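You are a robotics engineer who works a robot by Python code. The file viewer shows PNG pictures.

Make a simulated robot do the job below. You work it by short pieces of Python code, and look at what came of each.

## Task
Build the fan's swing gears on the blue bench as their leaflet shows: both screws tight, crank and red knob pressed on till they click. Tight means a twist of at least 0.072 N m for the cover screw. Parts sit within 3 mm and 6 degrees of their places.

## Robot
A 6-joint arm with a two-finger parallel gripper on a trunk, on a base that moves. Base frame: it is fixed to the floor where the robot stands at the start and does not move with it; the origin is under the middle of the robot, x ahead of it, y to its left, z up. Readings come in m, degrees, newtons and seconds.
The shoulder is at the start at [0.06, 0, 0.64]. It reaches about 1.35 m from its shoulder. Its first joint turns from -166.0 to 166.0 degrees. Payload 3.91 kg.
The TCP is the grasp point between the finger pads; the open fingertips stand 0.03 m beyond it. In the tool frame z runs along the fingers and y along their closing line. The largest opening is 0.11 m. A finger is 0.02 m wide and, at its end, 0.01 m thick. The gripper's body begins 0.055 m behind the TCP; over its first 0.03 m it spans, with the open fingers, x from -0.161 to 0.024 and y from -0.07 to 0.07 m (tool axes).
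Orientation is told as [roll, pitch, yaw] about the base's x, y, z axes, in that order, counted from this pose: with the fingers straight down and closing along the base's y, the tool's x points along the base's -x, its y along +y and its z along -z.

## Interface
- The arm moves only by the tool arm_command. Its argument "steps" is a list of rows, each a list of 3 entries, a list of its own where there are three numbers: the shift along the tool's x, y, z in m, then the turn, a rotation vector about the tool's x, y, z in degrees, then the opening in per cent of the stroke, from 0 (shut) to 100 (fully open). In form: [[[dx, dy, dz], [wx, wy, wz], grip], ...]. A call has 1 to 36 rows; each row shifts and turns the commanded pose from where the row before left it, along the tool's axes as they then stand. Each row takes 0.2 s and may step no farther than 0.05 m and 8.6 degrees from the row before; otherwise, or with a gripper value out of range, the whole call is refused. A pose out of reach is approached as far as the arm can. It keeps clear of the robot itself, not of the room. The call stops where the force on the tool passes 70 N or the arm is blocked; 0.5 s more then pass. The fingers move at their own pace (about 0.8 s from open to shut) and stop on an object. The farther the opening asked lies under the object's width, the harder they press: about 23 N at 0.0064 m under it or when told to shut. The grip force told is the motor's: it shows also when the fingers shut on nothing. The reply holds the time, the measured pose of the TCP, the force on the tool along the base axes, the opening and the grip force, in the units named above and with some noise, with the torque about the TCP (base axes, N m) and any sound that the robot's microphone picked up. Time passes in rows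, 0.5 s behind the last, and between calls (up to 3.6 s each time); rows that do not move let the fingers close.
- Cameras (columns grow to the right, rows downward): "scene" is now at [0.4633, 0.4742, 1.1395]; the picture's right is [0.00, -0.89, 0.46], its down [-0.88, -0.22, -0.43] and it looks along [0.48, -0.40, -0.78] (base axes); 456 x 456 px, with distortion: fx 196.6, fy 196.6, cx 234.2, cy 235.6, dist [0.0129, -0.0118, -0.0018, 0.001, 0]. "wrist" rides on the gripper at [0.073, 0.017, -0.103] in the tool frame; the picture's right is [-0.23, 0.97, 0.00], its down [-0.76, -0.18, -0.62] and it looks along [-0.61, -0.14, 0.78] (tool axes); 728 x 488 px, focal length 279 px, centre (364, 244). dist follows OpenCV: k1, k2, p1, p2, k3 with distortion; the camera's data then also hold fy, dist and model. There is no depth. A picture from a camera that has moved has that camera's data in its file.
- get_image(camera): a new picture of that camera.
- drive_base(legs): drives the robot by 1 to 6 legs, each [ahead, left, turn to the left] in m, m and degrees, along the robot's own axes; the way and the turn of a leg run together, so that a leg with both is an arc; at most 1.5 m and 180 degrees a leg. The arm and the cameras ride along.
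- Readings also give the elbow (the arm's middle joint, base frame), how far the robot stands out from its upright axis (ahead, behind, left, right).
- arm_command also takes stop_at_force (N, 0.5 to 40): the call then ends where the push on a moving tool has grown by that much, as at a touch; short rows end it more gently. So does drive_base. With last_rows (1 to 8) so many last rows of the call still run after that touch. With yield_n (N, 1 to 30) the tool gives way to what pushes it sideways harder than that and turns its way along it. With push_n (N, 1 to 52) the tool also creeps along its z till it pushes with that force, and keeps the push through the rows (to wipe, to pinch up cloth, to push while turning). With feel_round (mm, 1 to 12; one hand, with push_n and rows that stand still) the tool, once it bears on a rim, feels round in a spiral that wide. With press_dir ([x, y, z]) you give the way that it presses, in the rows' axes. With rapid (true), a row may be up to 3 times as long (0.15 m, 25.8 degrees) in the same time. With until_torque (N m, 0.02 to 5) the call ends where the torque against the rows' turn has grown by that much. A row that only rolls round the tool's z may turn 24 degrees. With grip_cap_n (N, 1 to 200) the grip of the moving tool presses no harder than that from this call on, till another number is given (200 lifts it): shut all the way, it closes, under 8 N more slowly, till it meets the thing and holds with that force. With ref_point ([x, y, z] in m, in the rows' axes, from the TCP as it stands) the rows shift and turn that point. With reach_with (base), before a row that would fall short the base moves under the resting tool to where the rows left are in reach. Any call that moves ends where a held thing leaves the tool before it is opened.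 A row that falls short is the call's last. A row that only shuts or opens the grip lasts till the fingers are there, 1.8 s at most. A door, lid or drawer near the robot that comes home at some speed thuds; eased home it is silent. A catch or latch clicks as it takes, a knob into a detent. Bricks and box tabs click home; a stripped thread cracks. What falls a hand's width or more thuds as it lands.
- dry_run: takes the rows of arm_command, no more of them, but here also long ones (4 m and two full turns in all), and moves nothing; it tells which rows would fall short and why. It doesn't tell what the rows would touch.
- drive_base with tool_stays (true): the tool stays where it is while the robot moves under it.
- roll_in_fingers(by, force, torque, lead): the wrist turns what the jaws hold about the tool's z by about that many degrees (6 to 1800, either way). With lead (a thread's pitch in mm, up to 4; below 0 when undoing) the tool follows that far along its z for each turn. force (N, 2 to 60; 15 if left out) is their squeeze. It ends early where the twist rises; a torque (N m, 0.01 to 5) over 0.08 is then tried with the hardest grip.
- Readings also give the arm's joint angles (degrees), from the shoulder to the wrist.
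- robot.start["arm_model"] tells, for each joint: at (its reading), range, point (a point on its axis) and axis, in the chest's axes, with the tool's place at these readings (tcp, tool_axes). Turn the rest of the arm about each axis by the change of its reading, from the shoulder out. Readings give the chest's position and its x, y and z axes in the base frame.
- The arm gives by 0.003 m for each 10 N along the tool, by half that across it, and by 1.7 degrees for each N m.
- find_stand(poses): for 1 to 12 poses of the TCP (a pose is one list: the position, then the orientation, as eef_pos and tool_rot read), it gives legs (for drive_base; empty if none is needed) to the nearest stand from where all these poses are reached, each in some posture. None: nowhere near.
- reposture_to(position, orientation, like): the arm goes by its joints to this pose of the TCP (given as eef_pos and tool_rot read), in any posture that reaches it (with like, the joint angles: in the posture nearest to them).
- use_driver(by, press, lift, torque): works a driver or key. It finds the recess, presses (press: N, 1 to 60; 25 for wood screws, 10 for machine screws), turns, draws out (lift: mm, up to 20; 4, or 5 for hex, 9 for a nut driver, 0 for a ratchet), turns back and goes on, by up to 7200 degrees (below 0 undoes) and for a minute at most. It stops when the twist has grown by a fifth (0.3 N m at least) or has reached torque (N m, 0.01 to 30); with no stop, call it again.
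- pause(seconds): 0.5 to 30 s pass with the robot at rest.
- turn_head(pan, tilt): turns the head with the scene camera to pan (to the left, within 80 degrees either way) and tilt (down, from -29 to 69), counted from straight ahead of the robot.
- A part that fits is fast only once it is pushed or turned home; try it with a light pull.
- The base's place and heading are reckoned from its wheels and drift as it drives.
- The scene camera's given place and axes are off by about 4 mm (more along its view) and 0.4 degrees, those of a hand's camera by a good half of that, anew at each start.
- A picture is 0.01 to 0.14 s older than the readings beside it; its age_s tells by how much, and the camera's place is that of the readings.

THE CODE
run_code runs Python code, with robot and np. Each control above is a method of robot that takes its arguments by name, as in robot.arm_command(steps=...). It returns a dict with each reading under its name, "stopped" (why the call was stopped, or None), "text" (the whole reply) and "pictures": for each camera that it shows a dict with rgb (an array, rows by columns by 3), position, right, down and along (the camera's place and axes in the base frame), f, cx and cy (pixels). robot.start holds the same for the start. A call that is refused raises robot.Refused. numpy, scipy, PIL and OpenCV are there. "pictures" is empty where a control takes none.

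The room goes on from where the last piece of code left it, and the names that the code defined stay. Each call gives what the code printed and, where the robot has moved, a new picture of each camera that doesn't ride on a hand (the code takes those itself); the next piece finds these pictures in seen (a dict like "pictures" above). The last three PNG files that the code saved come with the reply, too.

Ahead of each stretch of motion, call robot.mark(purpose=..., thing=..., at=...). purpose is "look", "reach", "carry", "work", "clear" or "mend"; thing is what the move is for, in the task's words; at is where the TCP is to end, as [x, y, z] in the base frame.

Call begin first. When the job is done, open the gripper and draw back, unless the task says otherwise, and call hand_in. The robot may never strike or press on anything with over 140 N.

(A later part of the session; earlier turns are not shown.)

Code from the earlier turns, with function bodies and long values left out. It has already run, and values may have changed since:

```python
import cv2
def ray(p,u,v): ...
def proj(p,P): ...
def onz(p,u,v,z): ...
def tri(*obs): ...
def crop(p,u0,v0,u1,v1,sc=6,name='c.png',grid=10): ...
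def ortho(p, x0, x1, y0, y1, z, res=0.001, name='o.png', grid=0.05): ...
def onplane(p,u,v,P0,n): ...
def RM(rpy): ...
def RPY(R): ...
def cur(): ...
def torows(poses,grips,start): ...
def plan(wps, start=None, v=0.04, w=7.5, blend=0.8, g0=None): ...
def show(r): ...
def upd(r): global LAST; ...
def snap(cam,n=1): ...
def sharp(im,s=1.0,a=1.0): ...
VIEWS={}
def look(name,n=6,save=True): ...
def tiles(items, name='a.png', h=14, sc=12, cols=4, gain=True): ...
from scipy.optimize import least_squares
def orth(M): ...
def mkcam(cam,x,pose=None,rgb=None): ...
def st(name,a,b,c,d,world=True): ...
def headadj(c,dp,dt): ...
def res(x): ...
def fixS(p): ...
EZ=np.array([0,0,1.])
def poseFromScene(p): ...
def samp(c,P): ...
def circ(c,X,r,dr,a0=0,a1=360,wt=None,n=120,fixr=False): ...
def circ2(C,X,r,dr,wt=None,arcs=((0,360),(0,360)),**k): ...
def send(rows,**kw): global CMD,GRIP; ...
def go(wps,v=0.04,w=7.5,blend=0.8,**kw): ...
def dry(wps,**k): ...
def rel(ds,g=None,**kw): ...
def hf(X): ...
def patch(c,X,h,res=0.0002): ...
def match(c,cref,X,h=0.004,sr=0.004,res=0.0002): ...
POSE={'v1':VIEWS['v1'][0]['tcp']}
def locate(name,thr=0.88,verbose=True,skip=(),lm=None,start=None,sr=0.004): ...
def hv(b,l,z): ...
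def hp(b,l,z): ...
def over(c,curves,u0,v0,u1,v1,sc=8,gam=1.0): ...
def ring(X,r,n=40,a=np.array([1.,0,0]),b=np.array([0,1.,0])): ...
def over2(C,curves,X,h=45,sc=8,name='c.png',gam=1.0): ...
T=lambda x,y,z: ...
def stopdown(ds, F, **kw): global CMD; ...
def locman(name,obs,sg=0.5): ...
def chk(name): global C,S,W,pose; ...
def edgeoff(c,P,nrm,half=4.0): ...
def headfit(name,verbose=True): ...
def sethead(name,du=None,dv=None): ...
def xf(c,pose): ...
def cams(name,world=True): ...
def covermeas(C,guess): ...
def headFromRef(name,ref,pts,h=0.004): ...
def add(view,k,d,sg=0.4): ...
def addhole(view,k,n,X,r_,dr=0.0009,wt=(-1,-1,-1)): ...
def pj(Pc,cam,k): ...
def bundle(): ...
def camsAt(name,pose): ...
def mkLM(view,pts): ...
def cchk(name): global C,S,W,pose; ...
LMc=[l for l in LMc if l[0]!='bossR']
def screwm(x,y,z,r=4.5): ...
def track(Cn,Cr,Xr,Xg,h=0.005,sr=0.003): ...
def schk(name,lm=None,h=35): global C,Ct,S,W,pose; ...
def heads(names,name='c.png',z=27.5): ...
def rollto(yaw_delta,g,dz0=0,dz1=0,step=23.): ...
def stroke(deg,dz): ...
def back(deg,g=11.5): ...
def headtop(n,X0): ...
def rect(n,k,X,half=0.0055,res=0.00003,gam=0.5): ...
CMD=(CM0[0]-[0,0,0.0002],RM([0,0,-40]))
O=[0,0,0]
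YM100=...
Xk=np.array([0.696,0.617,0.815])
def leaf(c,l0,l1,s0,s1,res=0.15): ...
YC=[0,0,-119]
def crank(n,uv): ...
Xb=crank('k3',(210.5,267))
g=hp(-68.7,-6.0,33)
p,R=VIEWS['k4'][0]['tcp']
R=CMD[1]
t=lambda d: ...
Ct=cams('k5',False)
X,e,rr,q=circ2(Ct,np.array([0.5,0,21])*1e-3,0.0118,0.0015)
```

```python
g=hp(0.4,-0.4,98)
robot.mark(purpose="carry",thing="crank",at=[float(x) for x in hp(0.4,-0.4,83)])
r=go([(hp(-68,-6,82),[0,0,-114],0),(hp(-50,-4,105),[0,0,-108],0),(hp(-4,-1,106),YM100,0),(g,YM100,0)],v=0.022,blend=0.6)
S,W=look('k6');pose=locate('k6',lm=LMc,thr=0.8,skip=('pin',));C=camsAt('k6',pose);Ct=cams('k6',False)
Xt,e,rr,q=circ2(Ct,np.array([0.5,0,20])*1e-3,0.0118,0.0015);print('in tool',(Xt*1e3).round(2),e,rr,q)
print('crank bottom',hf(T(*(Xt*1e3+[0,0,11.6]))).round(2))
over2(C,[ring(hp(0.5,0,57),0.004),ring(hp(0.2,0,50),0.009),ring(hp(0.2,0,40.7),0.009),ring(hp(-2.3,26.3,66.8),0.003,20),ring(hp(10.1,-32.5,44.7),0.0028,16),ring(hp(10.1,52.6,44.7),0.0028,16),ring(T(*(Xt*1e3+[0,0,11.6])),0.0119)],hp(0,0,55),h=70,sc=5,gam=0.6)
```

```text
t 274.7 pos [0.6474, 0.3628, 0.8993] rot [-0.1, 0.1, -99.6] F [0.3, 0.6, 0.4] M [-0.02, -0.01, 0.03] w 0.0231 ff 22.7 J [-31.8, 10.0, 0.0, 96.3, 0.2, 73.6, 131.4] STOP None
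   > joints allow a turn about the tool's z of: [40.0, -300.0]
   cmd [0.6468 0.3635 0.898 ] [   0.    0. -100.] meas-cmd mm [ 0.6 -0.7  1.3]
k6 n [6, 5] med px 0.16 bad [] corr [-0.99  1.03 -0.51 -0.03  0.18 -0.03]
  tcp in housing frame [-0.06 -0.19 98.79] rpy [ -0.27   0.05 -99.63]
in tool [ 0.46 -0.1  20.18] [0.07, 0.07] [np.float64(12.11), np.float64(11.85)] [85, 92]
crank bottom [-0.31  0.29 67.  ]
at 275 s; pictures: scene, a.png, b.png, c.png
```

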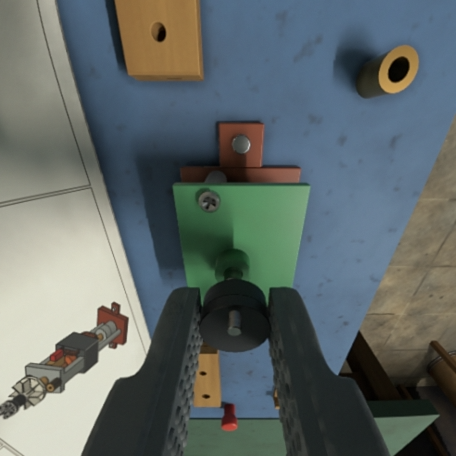

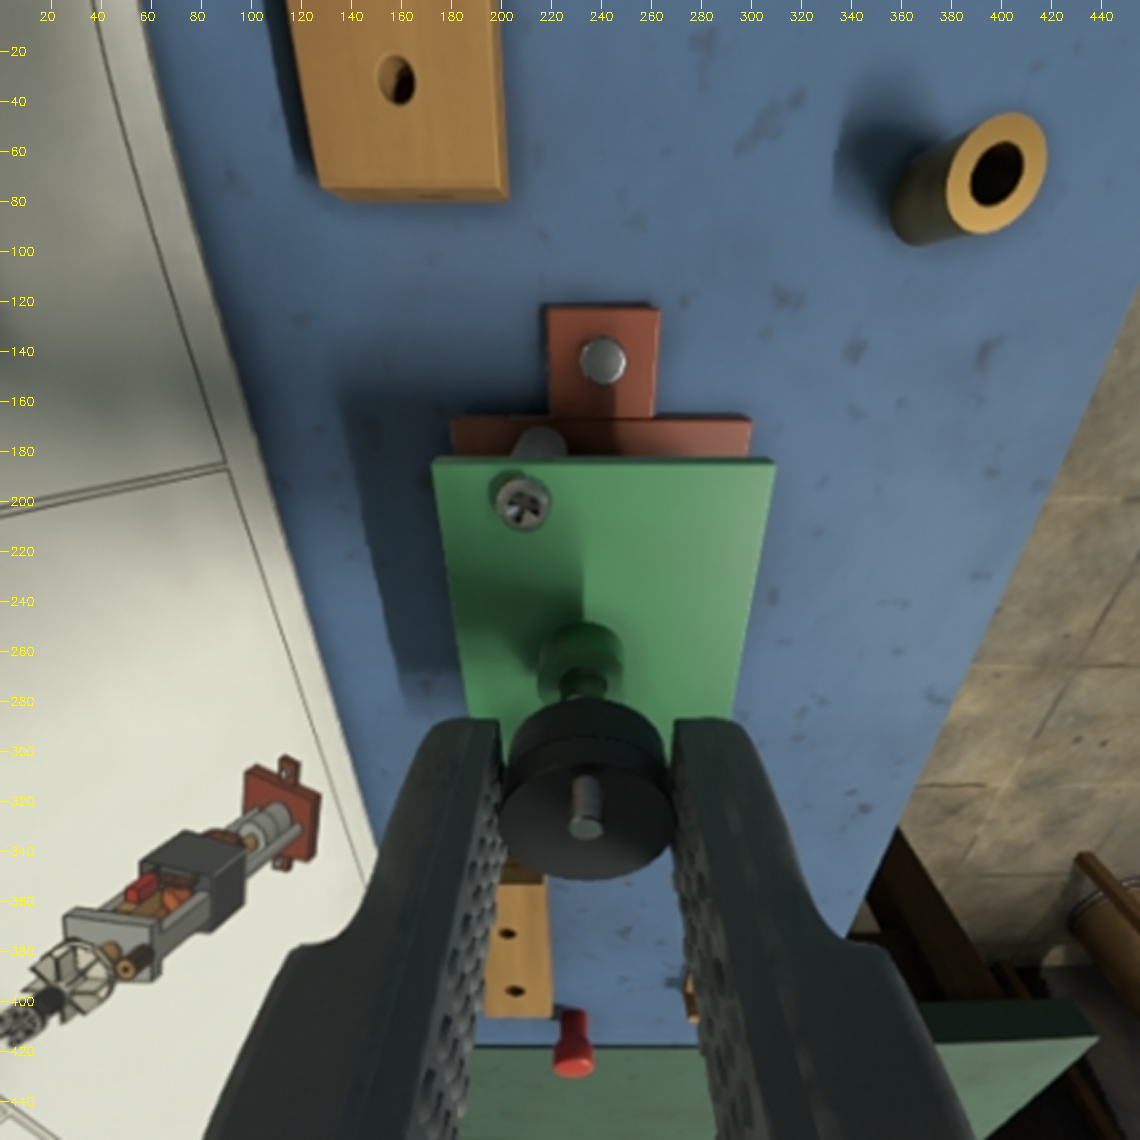

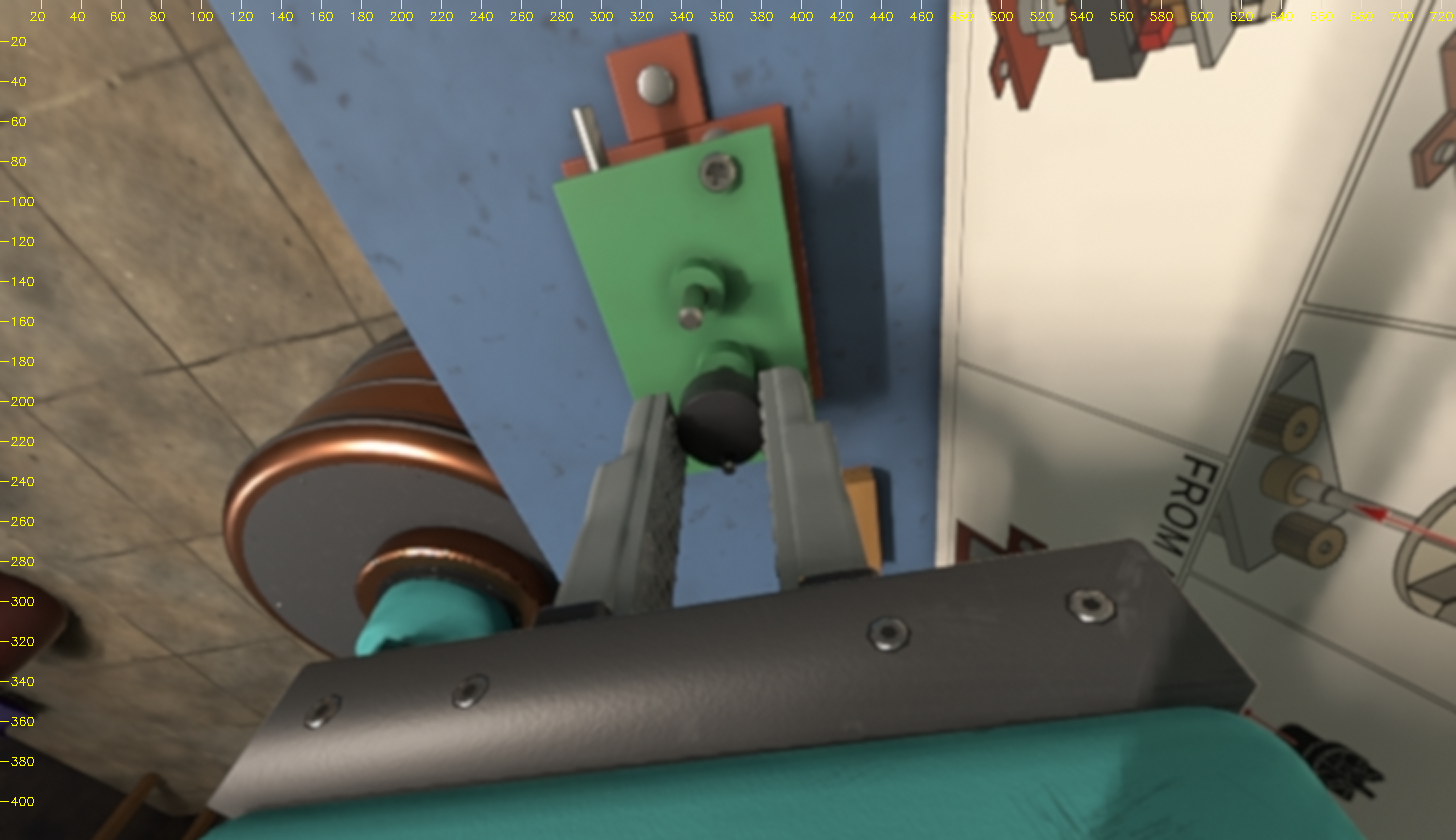

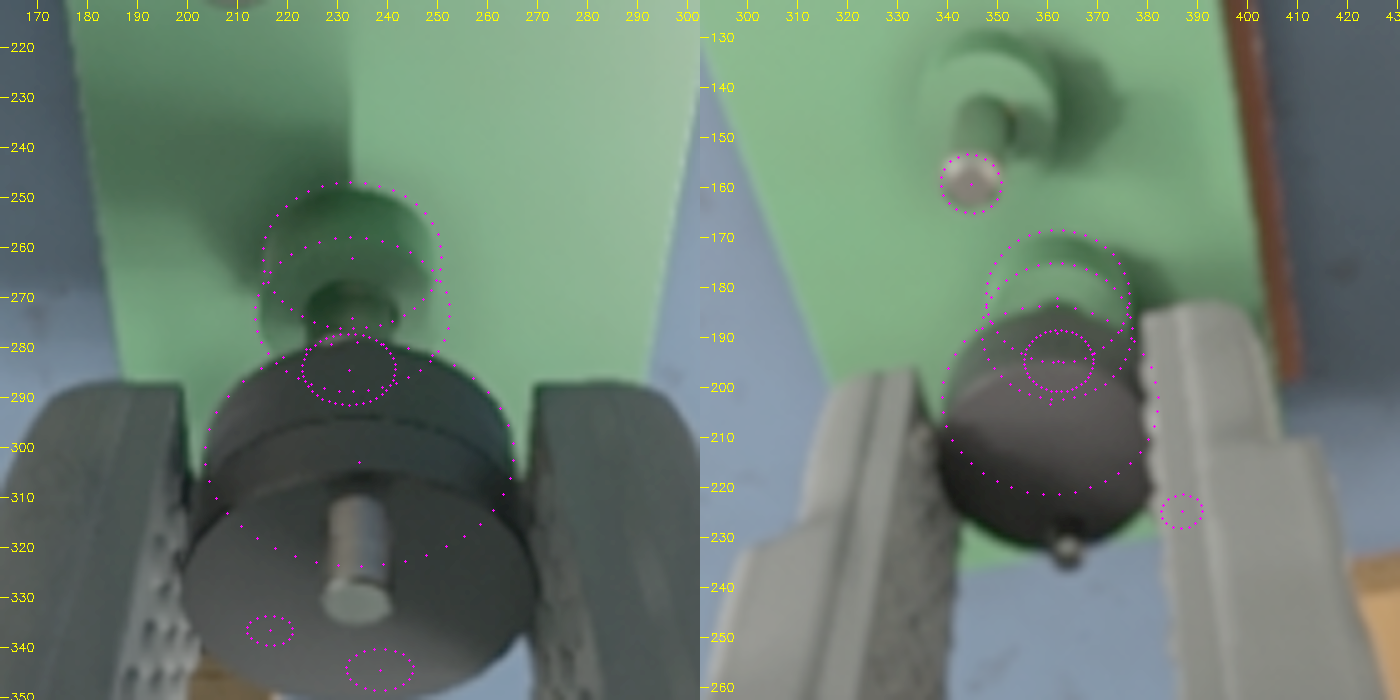

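```python
def kchk(name):
    global S,W,pose,C,Ct,Xt
    S,W=look(name,save=False);pose=locate(name,lm=LMc,thr=0.8,skip=('pin',));C=camsAt(name,pose);Ct=cams(name,False)
    Xt,e,rr,q=circ2(Ct,Xt,0.0118,0.0015);print('in tool',(Xt*1e3).round(2),e,rr,q)
    print('crank bottom',hf(T(*(Xt*1e3+[0,0,11.6]))).round(2))
    over2(C,[ring(hp(0.2,0,50),0.0088),ring(hp(0.2,0,40.7),0.0088),ring(hp(-2.3,26.3,66.8),0.003,20),ring(T(*(Xt*1e3)),0.0119),ring(T(*(Xt*1e3+[0,0,11.6])),0.0119)],hp(0,0,55),h=70,sc=5,gam=0.6)
r=rel([hv(0.5,-0.2,-4),hv(0.2,0,-3.5)])
kchk('k7')
```

```text
t 275.5 pos [0.6485, 0.363, 0.8903] rot [-0.1, 0.1, -99.6] F [0.0, 0.0, 0.1] M [0.02, -0.04, 0.01] w 0.0231 ff 23.2 J [-31.7, 10.1, 0.0, 97.0, 0.2, 72.8, 131.3] STOP None
   > joints allow a turn about the tool's z of: [40.0, -300.0]
   cmd [0.6475 0.3632 0.8905] [   0.    0. -100.] meas-cmd mm [ 1.  -0.2 -0.2]
k7 n [6, 5] med px 0.22 bad [] corr [-1.61 -0.41  0.4   0.04  0.1  -0.  ]
  tcp in housing frame [ 0.63 -1.33 90.7 ] rpy [ -0.21   0.12 -99.6 ]
in tool [ 0.49 -0.12 20.16] [0.04, 0.04] [np.float64(12.05), np.float64(11.87)] [90, 98]
crank bottom [ 0.39 -0.78 58.95]
at 276 s; pictures: scene, c.png
```

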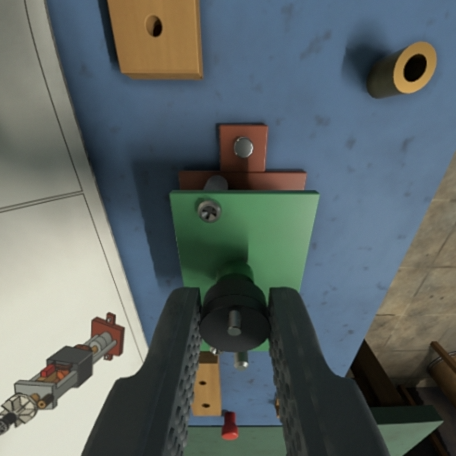

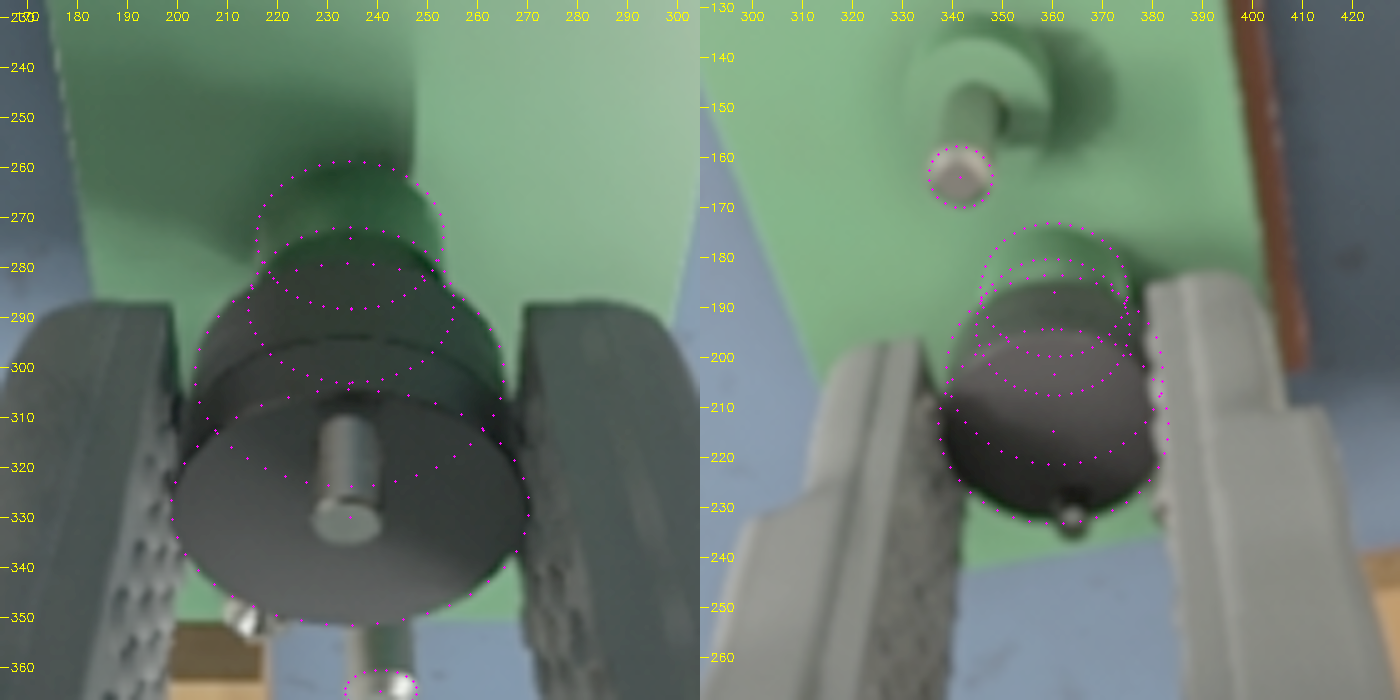

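```python
r=stopdown([hv(0,0.3,-1.0)]+[hv(0,0,-1.2)]*7,5)
print([l for l in r['text'].split('\n')[-3:]])
kchk('k8')
```

```text
t 277.9 pos [0.6481, 0.3652, 0.8821] rot [-0.1, 0.1, -99.6] F [0.5, 1.4, 2.1] M [0.03, 0.0, -0.01] w 0.0231 ff 22.8 J [-31.8, 10.4, 0.0, 97.5, 0.2, 72.0, 131.4] STOP stopped in row 8: the force on the tool changed by as much as was asked; the commanded pose now lies on the row's line, as far along as the tool got
   > joints allow a turn about the tool's z of: [40.0, -300.0]
   > heard: snap
   > stopped in row 8: the force on the tool changed by as much as was asked; the commanded pose now lies on the row's line, as far along as the tool got
   cmd [0.6475 0.3635 0.8811] [   0.    0. -100.] meas-cmd mm [0.6 1.7 1. ]
['head pan, tilt: [0.0, 28.0]', 'heard: snap', "stopped in row 8: the force on the tool changed by as much as was asked; the commanded pose now lies on the row's line, as far along as the tool got"]
k8 n [6, 5] med px 0.19 bad [] corr [-0.64 -1.33  0.28  0.06  0.22 -0.05]
  tcp in housing frame [ 0.97  0.03 82.38] rpy [ -0.32   0.12 -99.65]
in tool [ 0.51 -0.15 20.14] [0.05, 0.05] [np.float64(12.01), np.float64(11.88)] [93, 106]
crank bottom [ 0.64  0.61 50.64]
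at 278 s; pictures: scene, c.png
```

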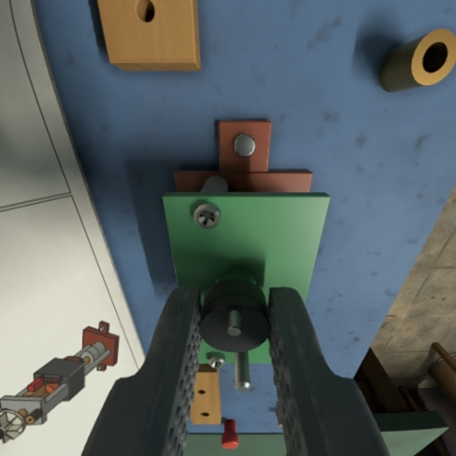

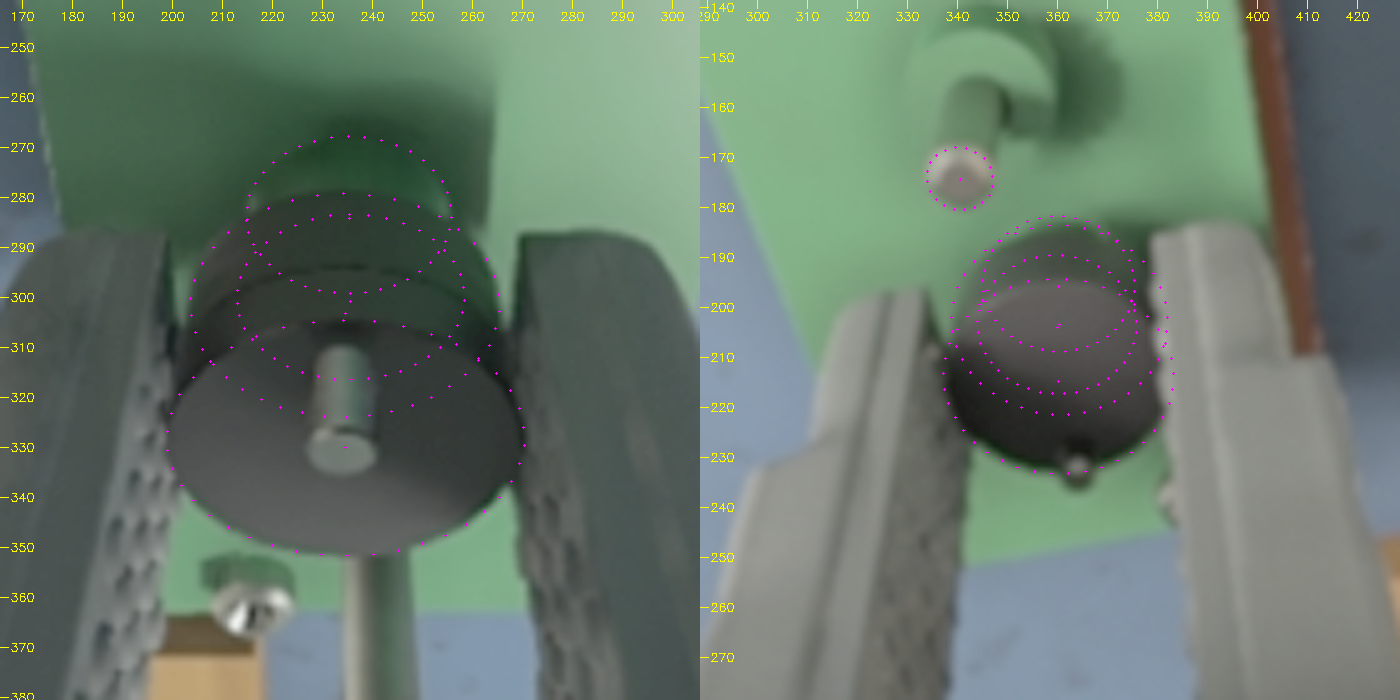

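```python
robot.mark(purpose="work",thing="crank",at=[float(x) for x in cur()[0]])
r=rel([[0,0,-2],[0,0,-1.5],[0,0,0],[0,0,0]])
r=rel([[0,0,3],[0,0,2],[0,0,1.2],[0,0,0],[0,0,0]])
kchk('k9')
```

```text
t 278.7 pos [0.6479, 0.3652, 0.882] rot [0.0, 0.2, -99.6] F [2.1, -0.2, 8.9] M [-0.01, -0.05, 0.0] w 0.0231 ff 22.8 J [-31.8, 10.4, 0.0, 97.5, 0.2, 71.8, 131.4] STOP None
   > mean force: [0.44, 0.2, 7.33]
   > joints allow a turn about the tool's z of: [40.0, -300.0]
   cmd [0.6475 0.3635 0.8788] [   0.    0. -100.] meas-cmd mm [0.4 1.7 3.2]
t 279.8 pos [0.6465, 0.3639, 0.8863] rot [-0.1, 0.1, -99.6] F [-0.4, 0.3, -0.7] M [0.0, -0.01, 0.01] w 0.0231 ff 23.0 J [-31.8, 10.3, 0.0, 97.3, 0.2, 72.2, 131.4] STOP None
   > mean force: [0.02, -0.39, -0.9]
   > joints allow a turn about the tool's z of: [40.0, -300.0]
   cmd [0.6475 0.3635 0.885 ] [   0.    0. -100.] meas-cmd mm [-1.   0.4  1.3]
k9 n [6, 5] med px 0.18 bad [] corr [ 0.68  0.03 -1.9   0.07  0.27 -0.05]
  tcp in housing frame [ 0.69  0.04 84.4 ] rpy [ -0.38   0.13 -99.65]
in tool [ 0.49 -0.12 20.15] [0.04, 0.04] [np.float64(12.03), np.float64(11.88)] [85, 100]
crank bottom [ 0.35  0.6  52.65]
at 280 s; pictures: scene, c.png
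```

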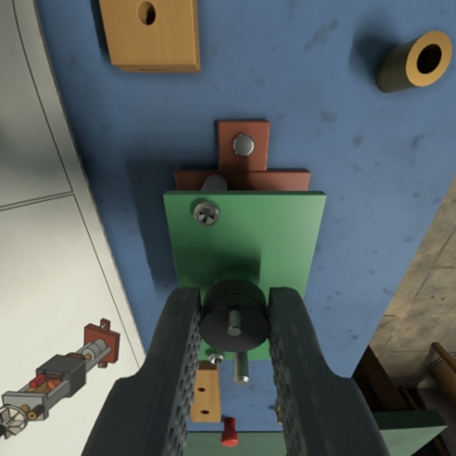

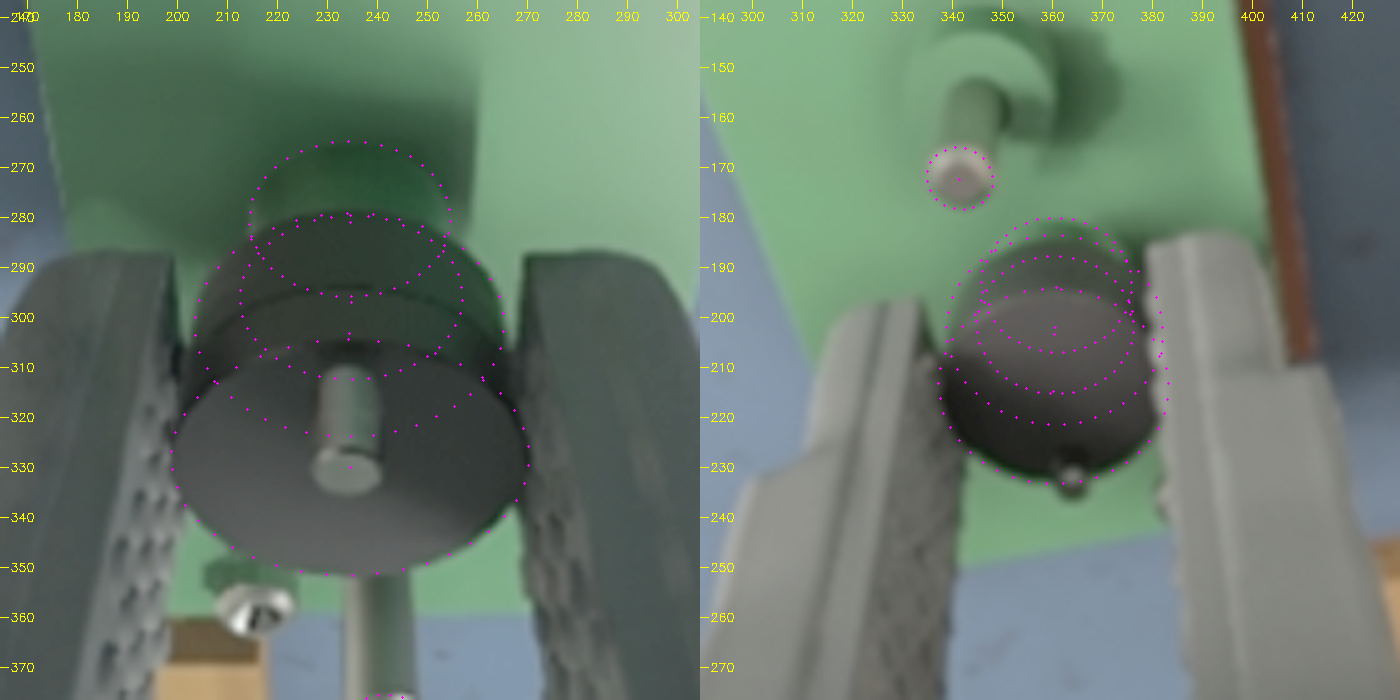

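```python
r=rel([[0,0,1.6],[0,0,0],[0,0,0]])
kchk('k10')
for n in ['k8','k9','k10']:
    C_=camsAt(n,POSE[n]);X,e,rr,q=circ2(C_,hp(-2.3,26.3,67),0.003,0.0008);print(n,'yellow top',hf(X).round(2),e,rr)
```

```text
t 280.5 pos [0.6464, 0.3639, 0.8863] rot [-0.1, 0.1, -99.6] F [0.7, -0.6, -7.8] M [-0.03, -0.07, 0.03] w 0.0231 ff 23.1 J [-31.8, 10.3, 0.0, 97.4, 0.2, 72.2, 131.4] STOP None
   > mean force: [0.63, -0.09, -6.5]
   > joints allow a turn about the tool's z of: [40.0, -300.0]
   cmd [0.6475 0.3635 0.8866] [   0.    0. -100.] meas-cmd mm [-1.1  0.4 -0.3]
k10 n [6, 5] med px 0.19 bad [] corr [ 0.75  0.02 -1.86  0.07  0.26 -0.05]
  tcp in housing frame [ 0.66  0.03 84.44] rpy [ -0.36   0.12 -99.65]
in tool [ 0.48 -0.11 20.13] [0.03, 0.03] [np.float64(12.01), np.float64(11.86)] [87, 99]
crank bottom [ 0.35  0.57 52.71]
k8 yellow top [-2.11 26.3  66.43] [0.2, 0.2] [np.float64(2.88), np.float64(3.03)]
k9 yellow top [-2.06 26.27 66.47] [0.17, 0.17] [np.float64(2.83), np.float64(3.04)]
k10 yellow top [-2.06 26.27 66.48] [0.15, 0.15] [np.float64(2.82), np.float64(3.03)]
at 281 s; pictures: scene, c.png
```

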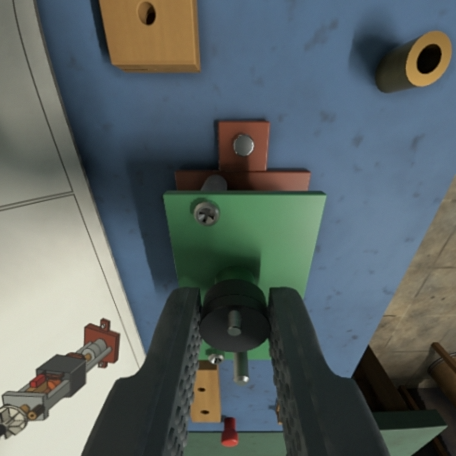

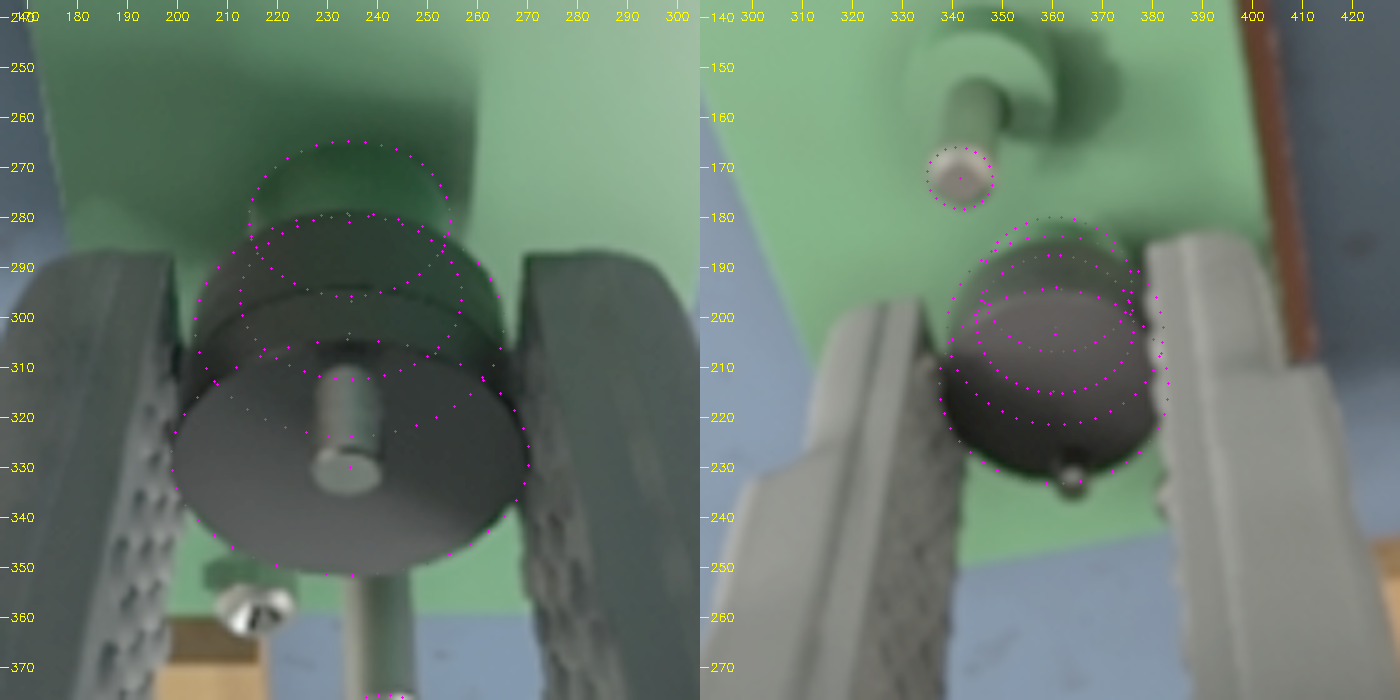

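```python
from scipy.spatial import ConvexHull
from scipy.ndimage import distance_transform_edt, map_coordinates
def redmask(c,X,h):
    u,v=np.round(proj(c,X)).astype(int);im=c['rgb'].astype('f4')
    red=(im[...,0]-im[...,2])/(im.sum(2)+20)
    m=np.zeros(red.shape,bool);m[max(0,v-h):v+h,max(0,u-h):u+h]=True
    return red,m
def contour(c,X,h,sc=4):
    red,m=redmask(c,X,h);im=c['rgb'].astype('f4');d=(im[...,0]-im[...,2]);d[~m]=-30
    lo=np.median(d[m&(red<0)]);hi=np.percentile(d[m&(red>0.1)],15)
    D=cv2.resize(d,None,fx=sc,fy=sc,interpolation=cv2.INTER_CUBIC)
    cs,_=cv2.findContours((D>(lo+hi)/2).astype('u1'),cv2.RETR_EXTERNAL,cv2.CHAIN_APPROX_NONE)
    q=max(cs,key=cv2.contourArea)[:,0,:].astype(float);return ((q+0.5)/sc-0.5)[::3]
def knobrings(B,q,ax=EZ):
    rs,h0,rh,h1,rt,h2=q
    a=np.cross([0,1.,0],ax);a/=np.linalg.norm(a);b=np.cross(ax,a)
    f=lambda r,h:ring(B+ax*h*1e-3,r*1e-3,48,a,b)[:-1]
    return [[f(rs,0),f(rs,h0)],[f(rh,h0),f(rh,h1),f(rt,h2)]]
def sdist(c,parts,Q):
    ds=[]
    for part in parts:
        E=ConvexHull(proj(c,np.vstack(part)).reshape(-1,2)).equations;ds.append((Q@E[:,:2].T+E[:,2]).max(1))
    return np.min(ds,0)
obs=[]
for n in ['w1','w4']:
    for k,c in enumerate(cams(n)):
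        Q=contour(c,Xk,70 if k==0 else 35);Q=Q[Q[:,0]<c['rgb'].shape[1]-3];obs.append((n,c,Q))
f=least_squares(lambda x:np.concatenate([sdist(c,knobrings(x[:3]*1e-3+(x[9:12]*1e-3 if n=='w4' else 0),x[3:9]),Q) for n,c,Q in obs]),[698,615,800,6.5,16,10,22,8.5,24,0,0,0],loss='soft_l1')
print(f.x.round(2),np.abs(f.fun).mean());KB=f.x[:3]*1e-3;KQ=f.x[3:9];print(hf(KB))
over2(cams('w1'),sum(knobrings(KB,KQ),[]),Xk,h=55,sc=6,name='c.png',gam=0.8)
over2([camsAt('k10',POSE['k10'])[0],cams('g1')[0]],sum(knobrings(KB,KQ),[]),Xk,h=40,sc=8,name='b.png',gam=0.8)
im=ortho(cams('g1')[0],0.63,0.80,0.53,0.70,0.80,res=0.0002,name='a.png',grid=0.02)
```

```text
[692.8  615.82 805.85   8.2   25.45  17.09  25.45   3.36  28.79   1.18   3.36  -0.53] 7.784646633087328
[  1.8775 256.0229   5.8467]
at 281 s; pictures: c.png, b.png, a.png
```

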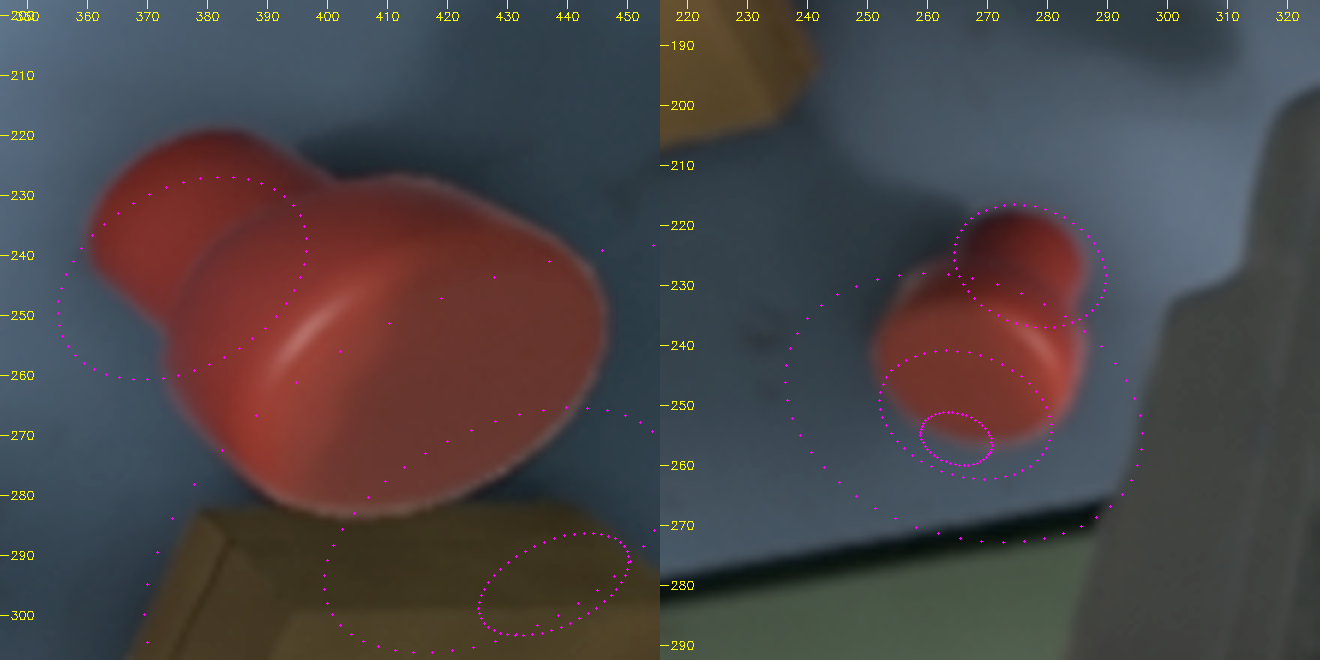

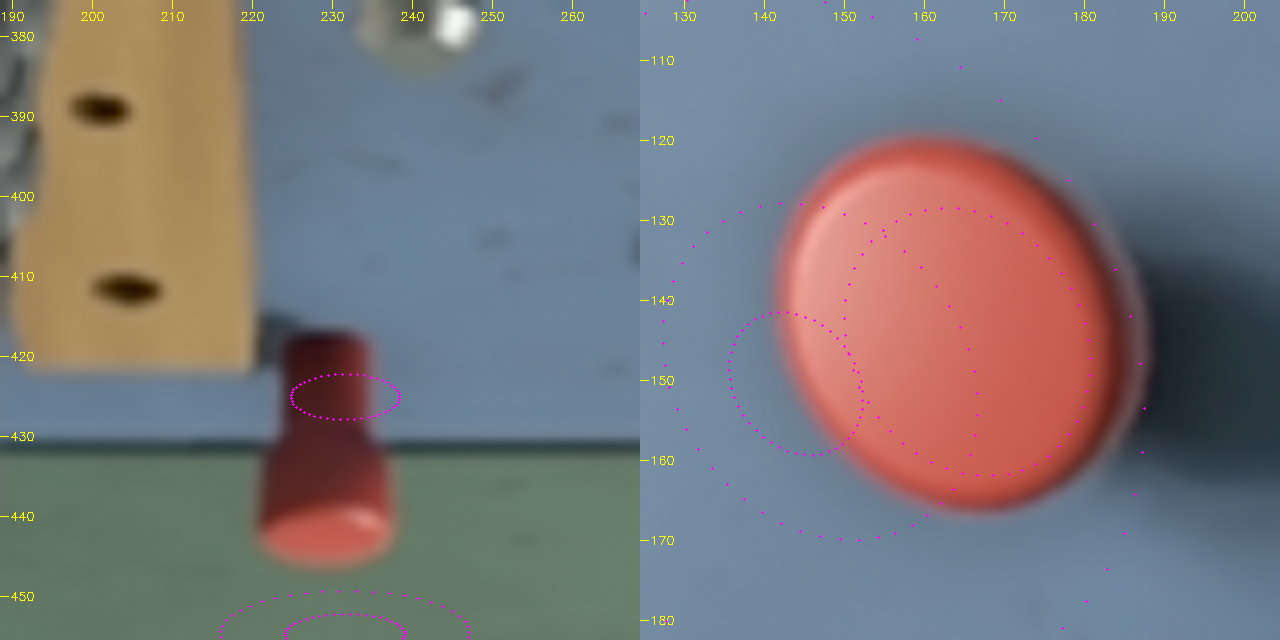

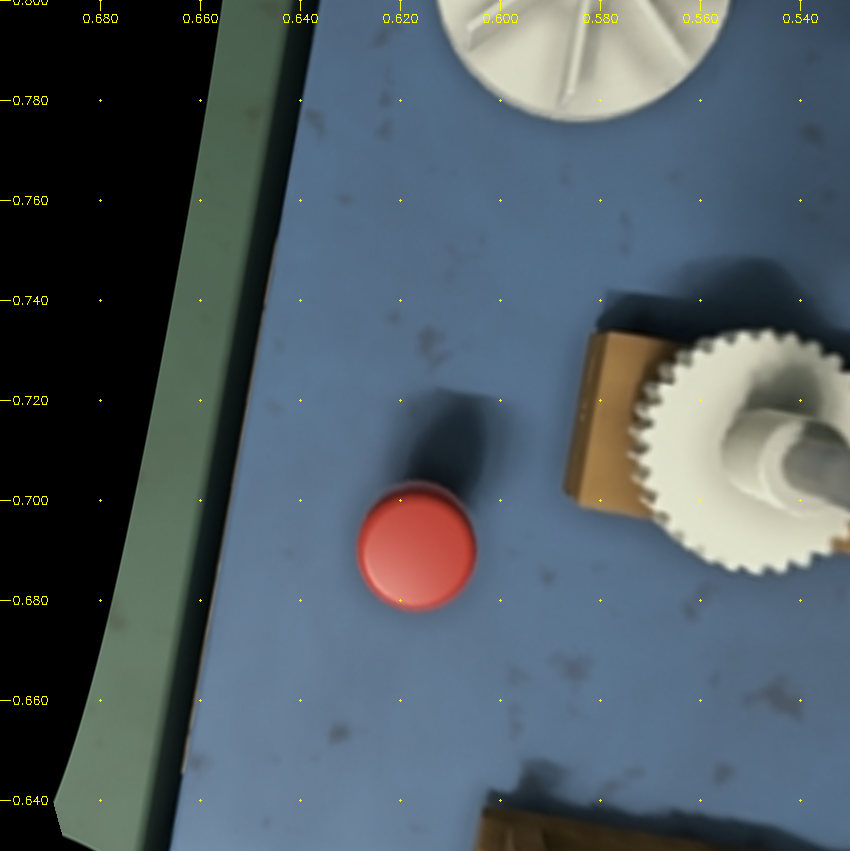

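```python
def contour(c,X,h,sc=4,thr=0.05):
    u,v=np.round(proj(c,X)).astype(int);im=c['rgb'].astype('f4')
    d=(im[...,0]-im[...,1]-1.2*np.clip(im[...,1]-im[...,2]-0.06*im.sum(2),0,None))/(im.sum(2)+20)
    m=np.zeros(d.shape,bool);m[max(0,v-h):v+h,max(0,u-h):u+h]=True;d[~m]=-0.1
    D=cv2.resize(d,None,fx=sc,fy=sc,interpolation=cv2.INTER_CUBIC)
    cs,_=cv2.findContours((D>thr).astype('u1'),cv2.RETR_EXTERNAL,cv2.CHAIN_APPROX_NONE)
    q=max(cs,key=cv2.contourArea)[:,0,:].astype(float);return ((q+0.5)/sc-0.5)[::3]
obs=[]
for n in ['w1']:
    for k,c in enumerate(cams(n)):
        Q=contour(c,Xk,70 if k==0 else 35);Q=Q[(Q[:,0]<c['rgb'].shape[1]-3)&(Q[:,1]<280)];obs.append((n,c,Q))
f=least_squares(lambda x:np.concatenate([sdist(c,knobrings(x[:3]*1e-3,x[3:9]),Q) for n,c,Q in obs]),[698,615,800,6.5,13,10,20,8.5,22],loss='soft_l1')
print(f.x.round(2),np.abs(f.fun).mean());KB=f.x[:3]*1e-3;KQ=f.x[3:9];print(hf(KB))
over2(cams('w1'),sum(knobrings(KB,KQ),[]),Xk,h=55,sc=6,name='c.png',gam=0.8)
over2([camsAt('k10',POSE['k10'])[0],cams('g1')[0]],sum(knobrings(KB,KQ),[]),Xk,h=40,sc=8,name='b.png',gam=0.8)
```

```text
[696.42 617.37 800.09   7.12  13.98  10.15  21.07   8.28  21.59] 0.3439169254252628
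[  5.1756 258.1828   0.094 ]
at 281 s; pictures: c.png, b.png
```

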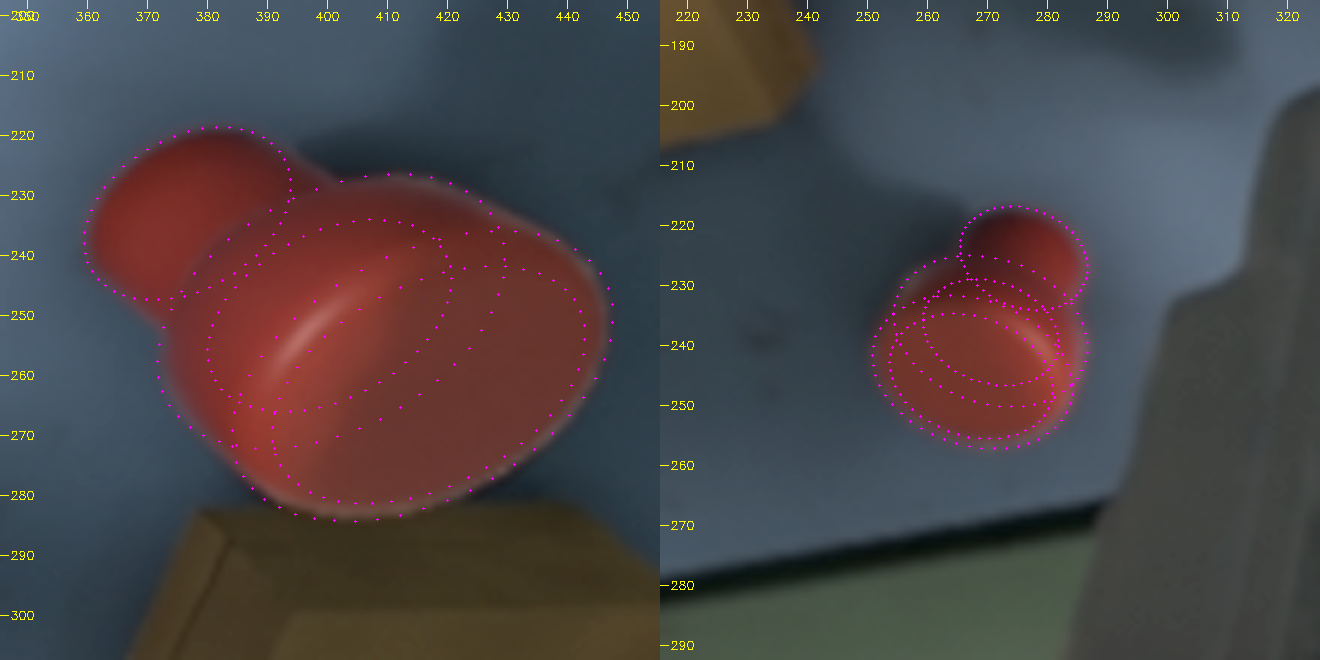

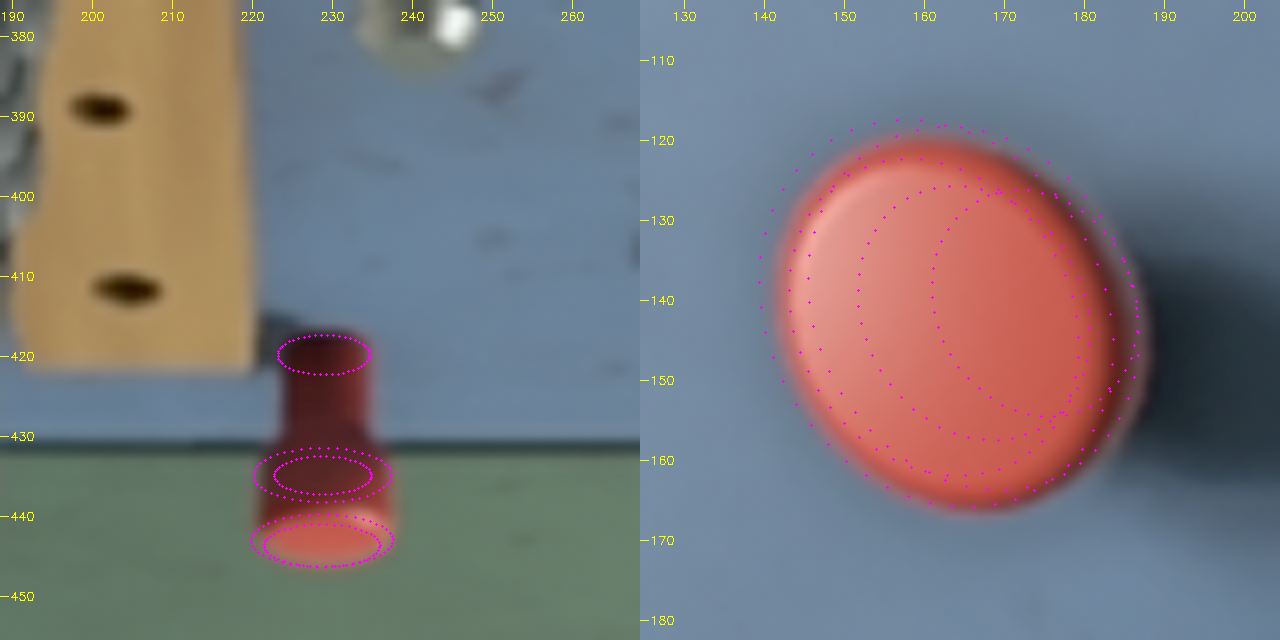

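```python
r=rel([[0,0,-3.5],[0,0,-3.3]])
kchk('k11')
robot.mark(purpose="clear",thing="crank",at=[float(x) for x in hp(0.5,5,110)])
r=send([[O,O,30]])
g=np.array([KB[0],KB[1],0.840])
robot.mark(purpose="reach",thing="red knob",at=[float(x) for x in g])
r=go([(hp(0.7,0,100),YM100,30),(hp(1,18,116),YM100,30),(hp(3,120,112),YM100,30),(hp(5,245,80),YM100,30),(g+[0,0,0.018],YM100,30)],v=0.03,blend=0.6)
S,W=look('n1');Ct=cams('n1',False);p,R=VIEWS['n1'][0]['tcp']
over2(cams('n1'),sum(knobrings(KB,KQ),[]),Xk,h=50,sc=7,name='c.png',gam=0.8)
```

```text
t 281.2 pos [0.647, 0.3654, 0.8814] rot [-0.1, 0.0, -99.6] F [-1.0, -1.5, 7.6] M [-0.07, 0.02, 0.05] w 0.0231 ff 22.8 J [-31.8, 10.5, 0.0, 97.4, 0.2, 72.1, 131.5] STOP None
   > joints allow a turn about the tool's z of: [40.0, -300.0]
   cmd [0.6475 0.3635 0.8798] [   0.    0. -100.] meas-cmd mm [-0.5  1.9  1.6]
k11 n [6, 5] med px 0.22 bad [] corr [ 0.44 -1.26  0.81  0.14  0.3  -0.03]
  tcp in housing frame [ 0.91  0.29 82.21] rpy [ -0.42   0.09 -99.63]
in tool [ 0.47 -0.12 20.15] [0.05, 0.05] [np.float64(12.1), np.float64(11.87)] [90, 104]
crank bottom [ 0.56  0.81 50.46]
t 282.8 pos [0.6472, 0.3654, 0.8814] rot [-0.2, 0.0, -99.6] F [-0.1, -0.4, 0.6] M [-0.03, -0.03, 0.0] w 0.033 ff 0.0 J [-31.8, 10.4, 0.0, 97.4, 0.2, 72.1, 131.4] STOP None
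   > mean force: [-0.11, 0.03, -0.37]
   > joints allow a turn about the tool's z of: [40.0, -300.0]
   cmd [0.6475 0.3635 0.8798] [   0.    0. -100.] meas-cmd mm [-0.3  1.9  1.6]
t 285.5 pos [0.696, 0.6176, 0.8585] rot [-0.2, 0.0, -99.6] F [0.1, -0.2, -0.6] M [-0.02, 0.01, 0.0] w 0.033 ff 0.0 J [-44.2, 29.9, 0.0, 71.3, 0.2, 78.7, 143.9] STOP None
   > joints allow a turn about the tool's z of: [20.0, -310.0]
   cmd [0.6964 0.6174 0.858 ] [   0.    0. -100.] meas-cmd mm [-0.4  0.2  0.5]
at 286 s; pictures: scene, a.png, b.png, c.png
```

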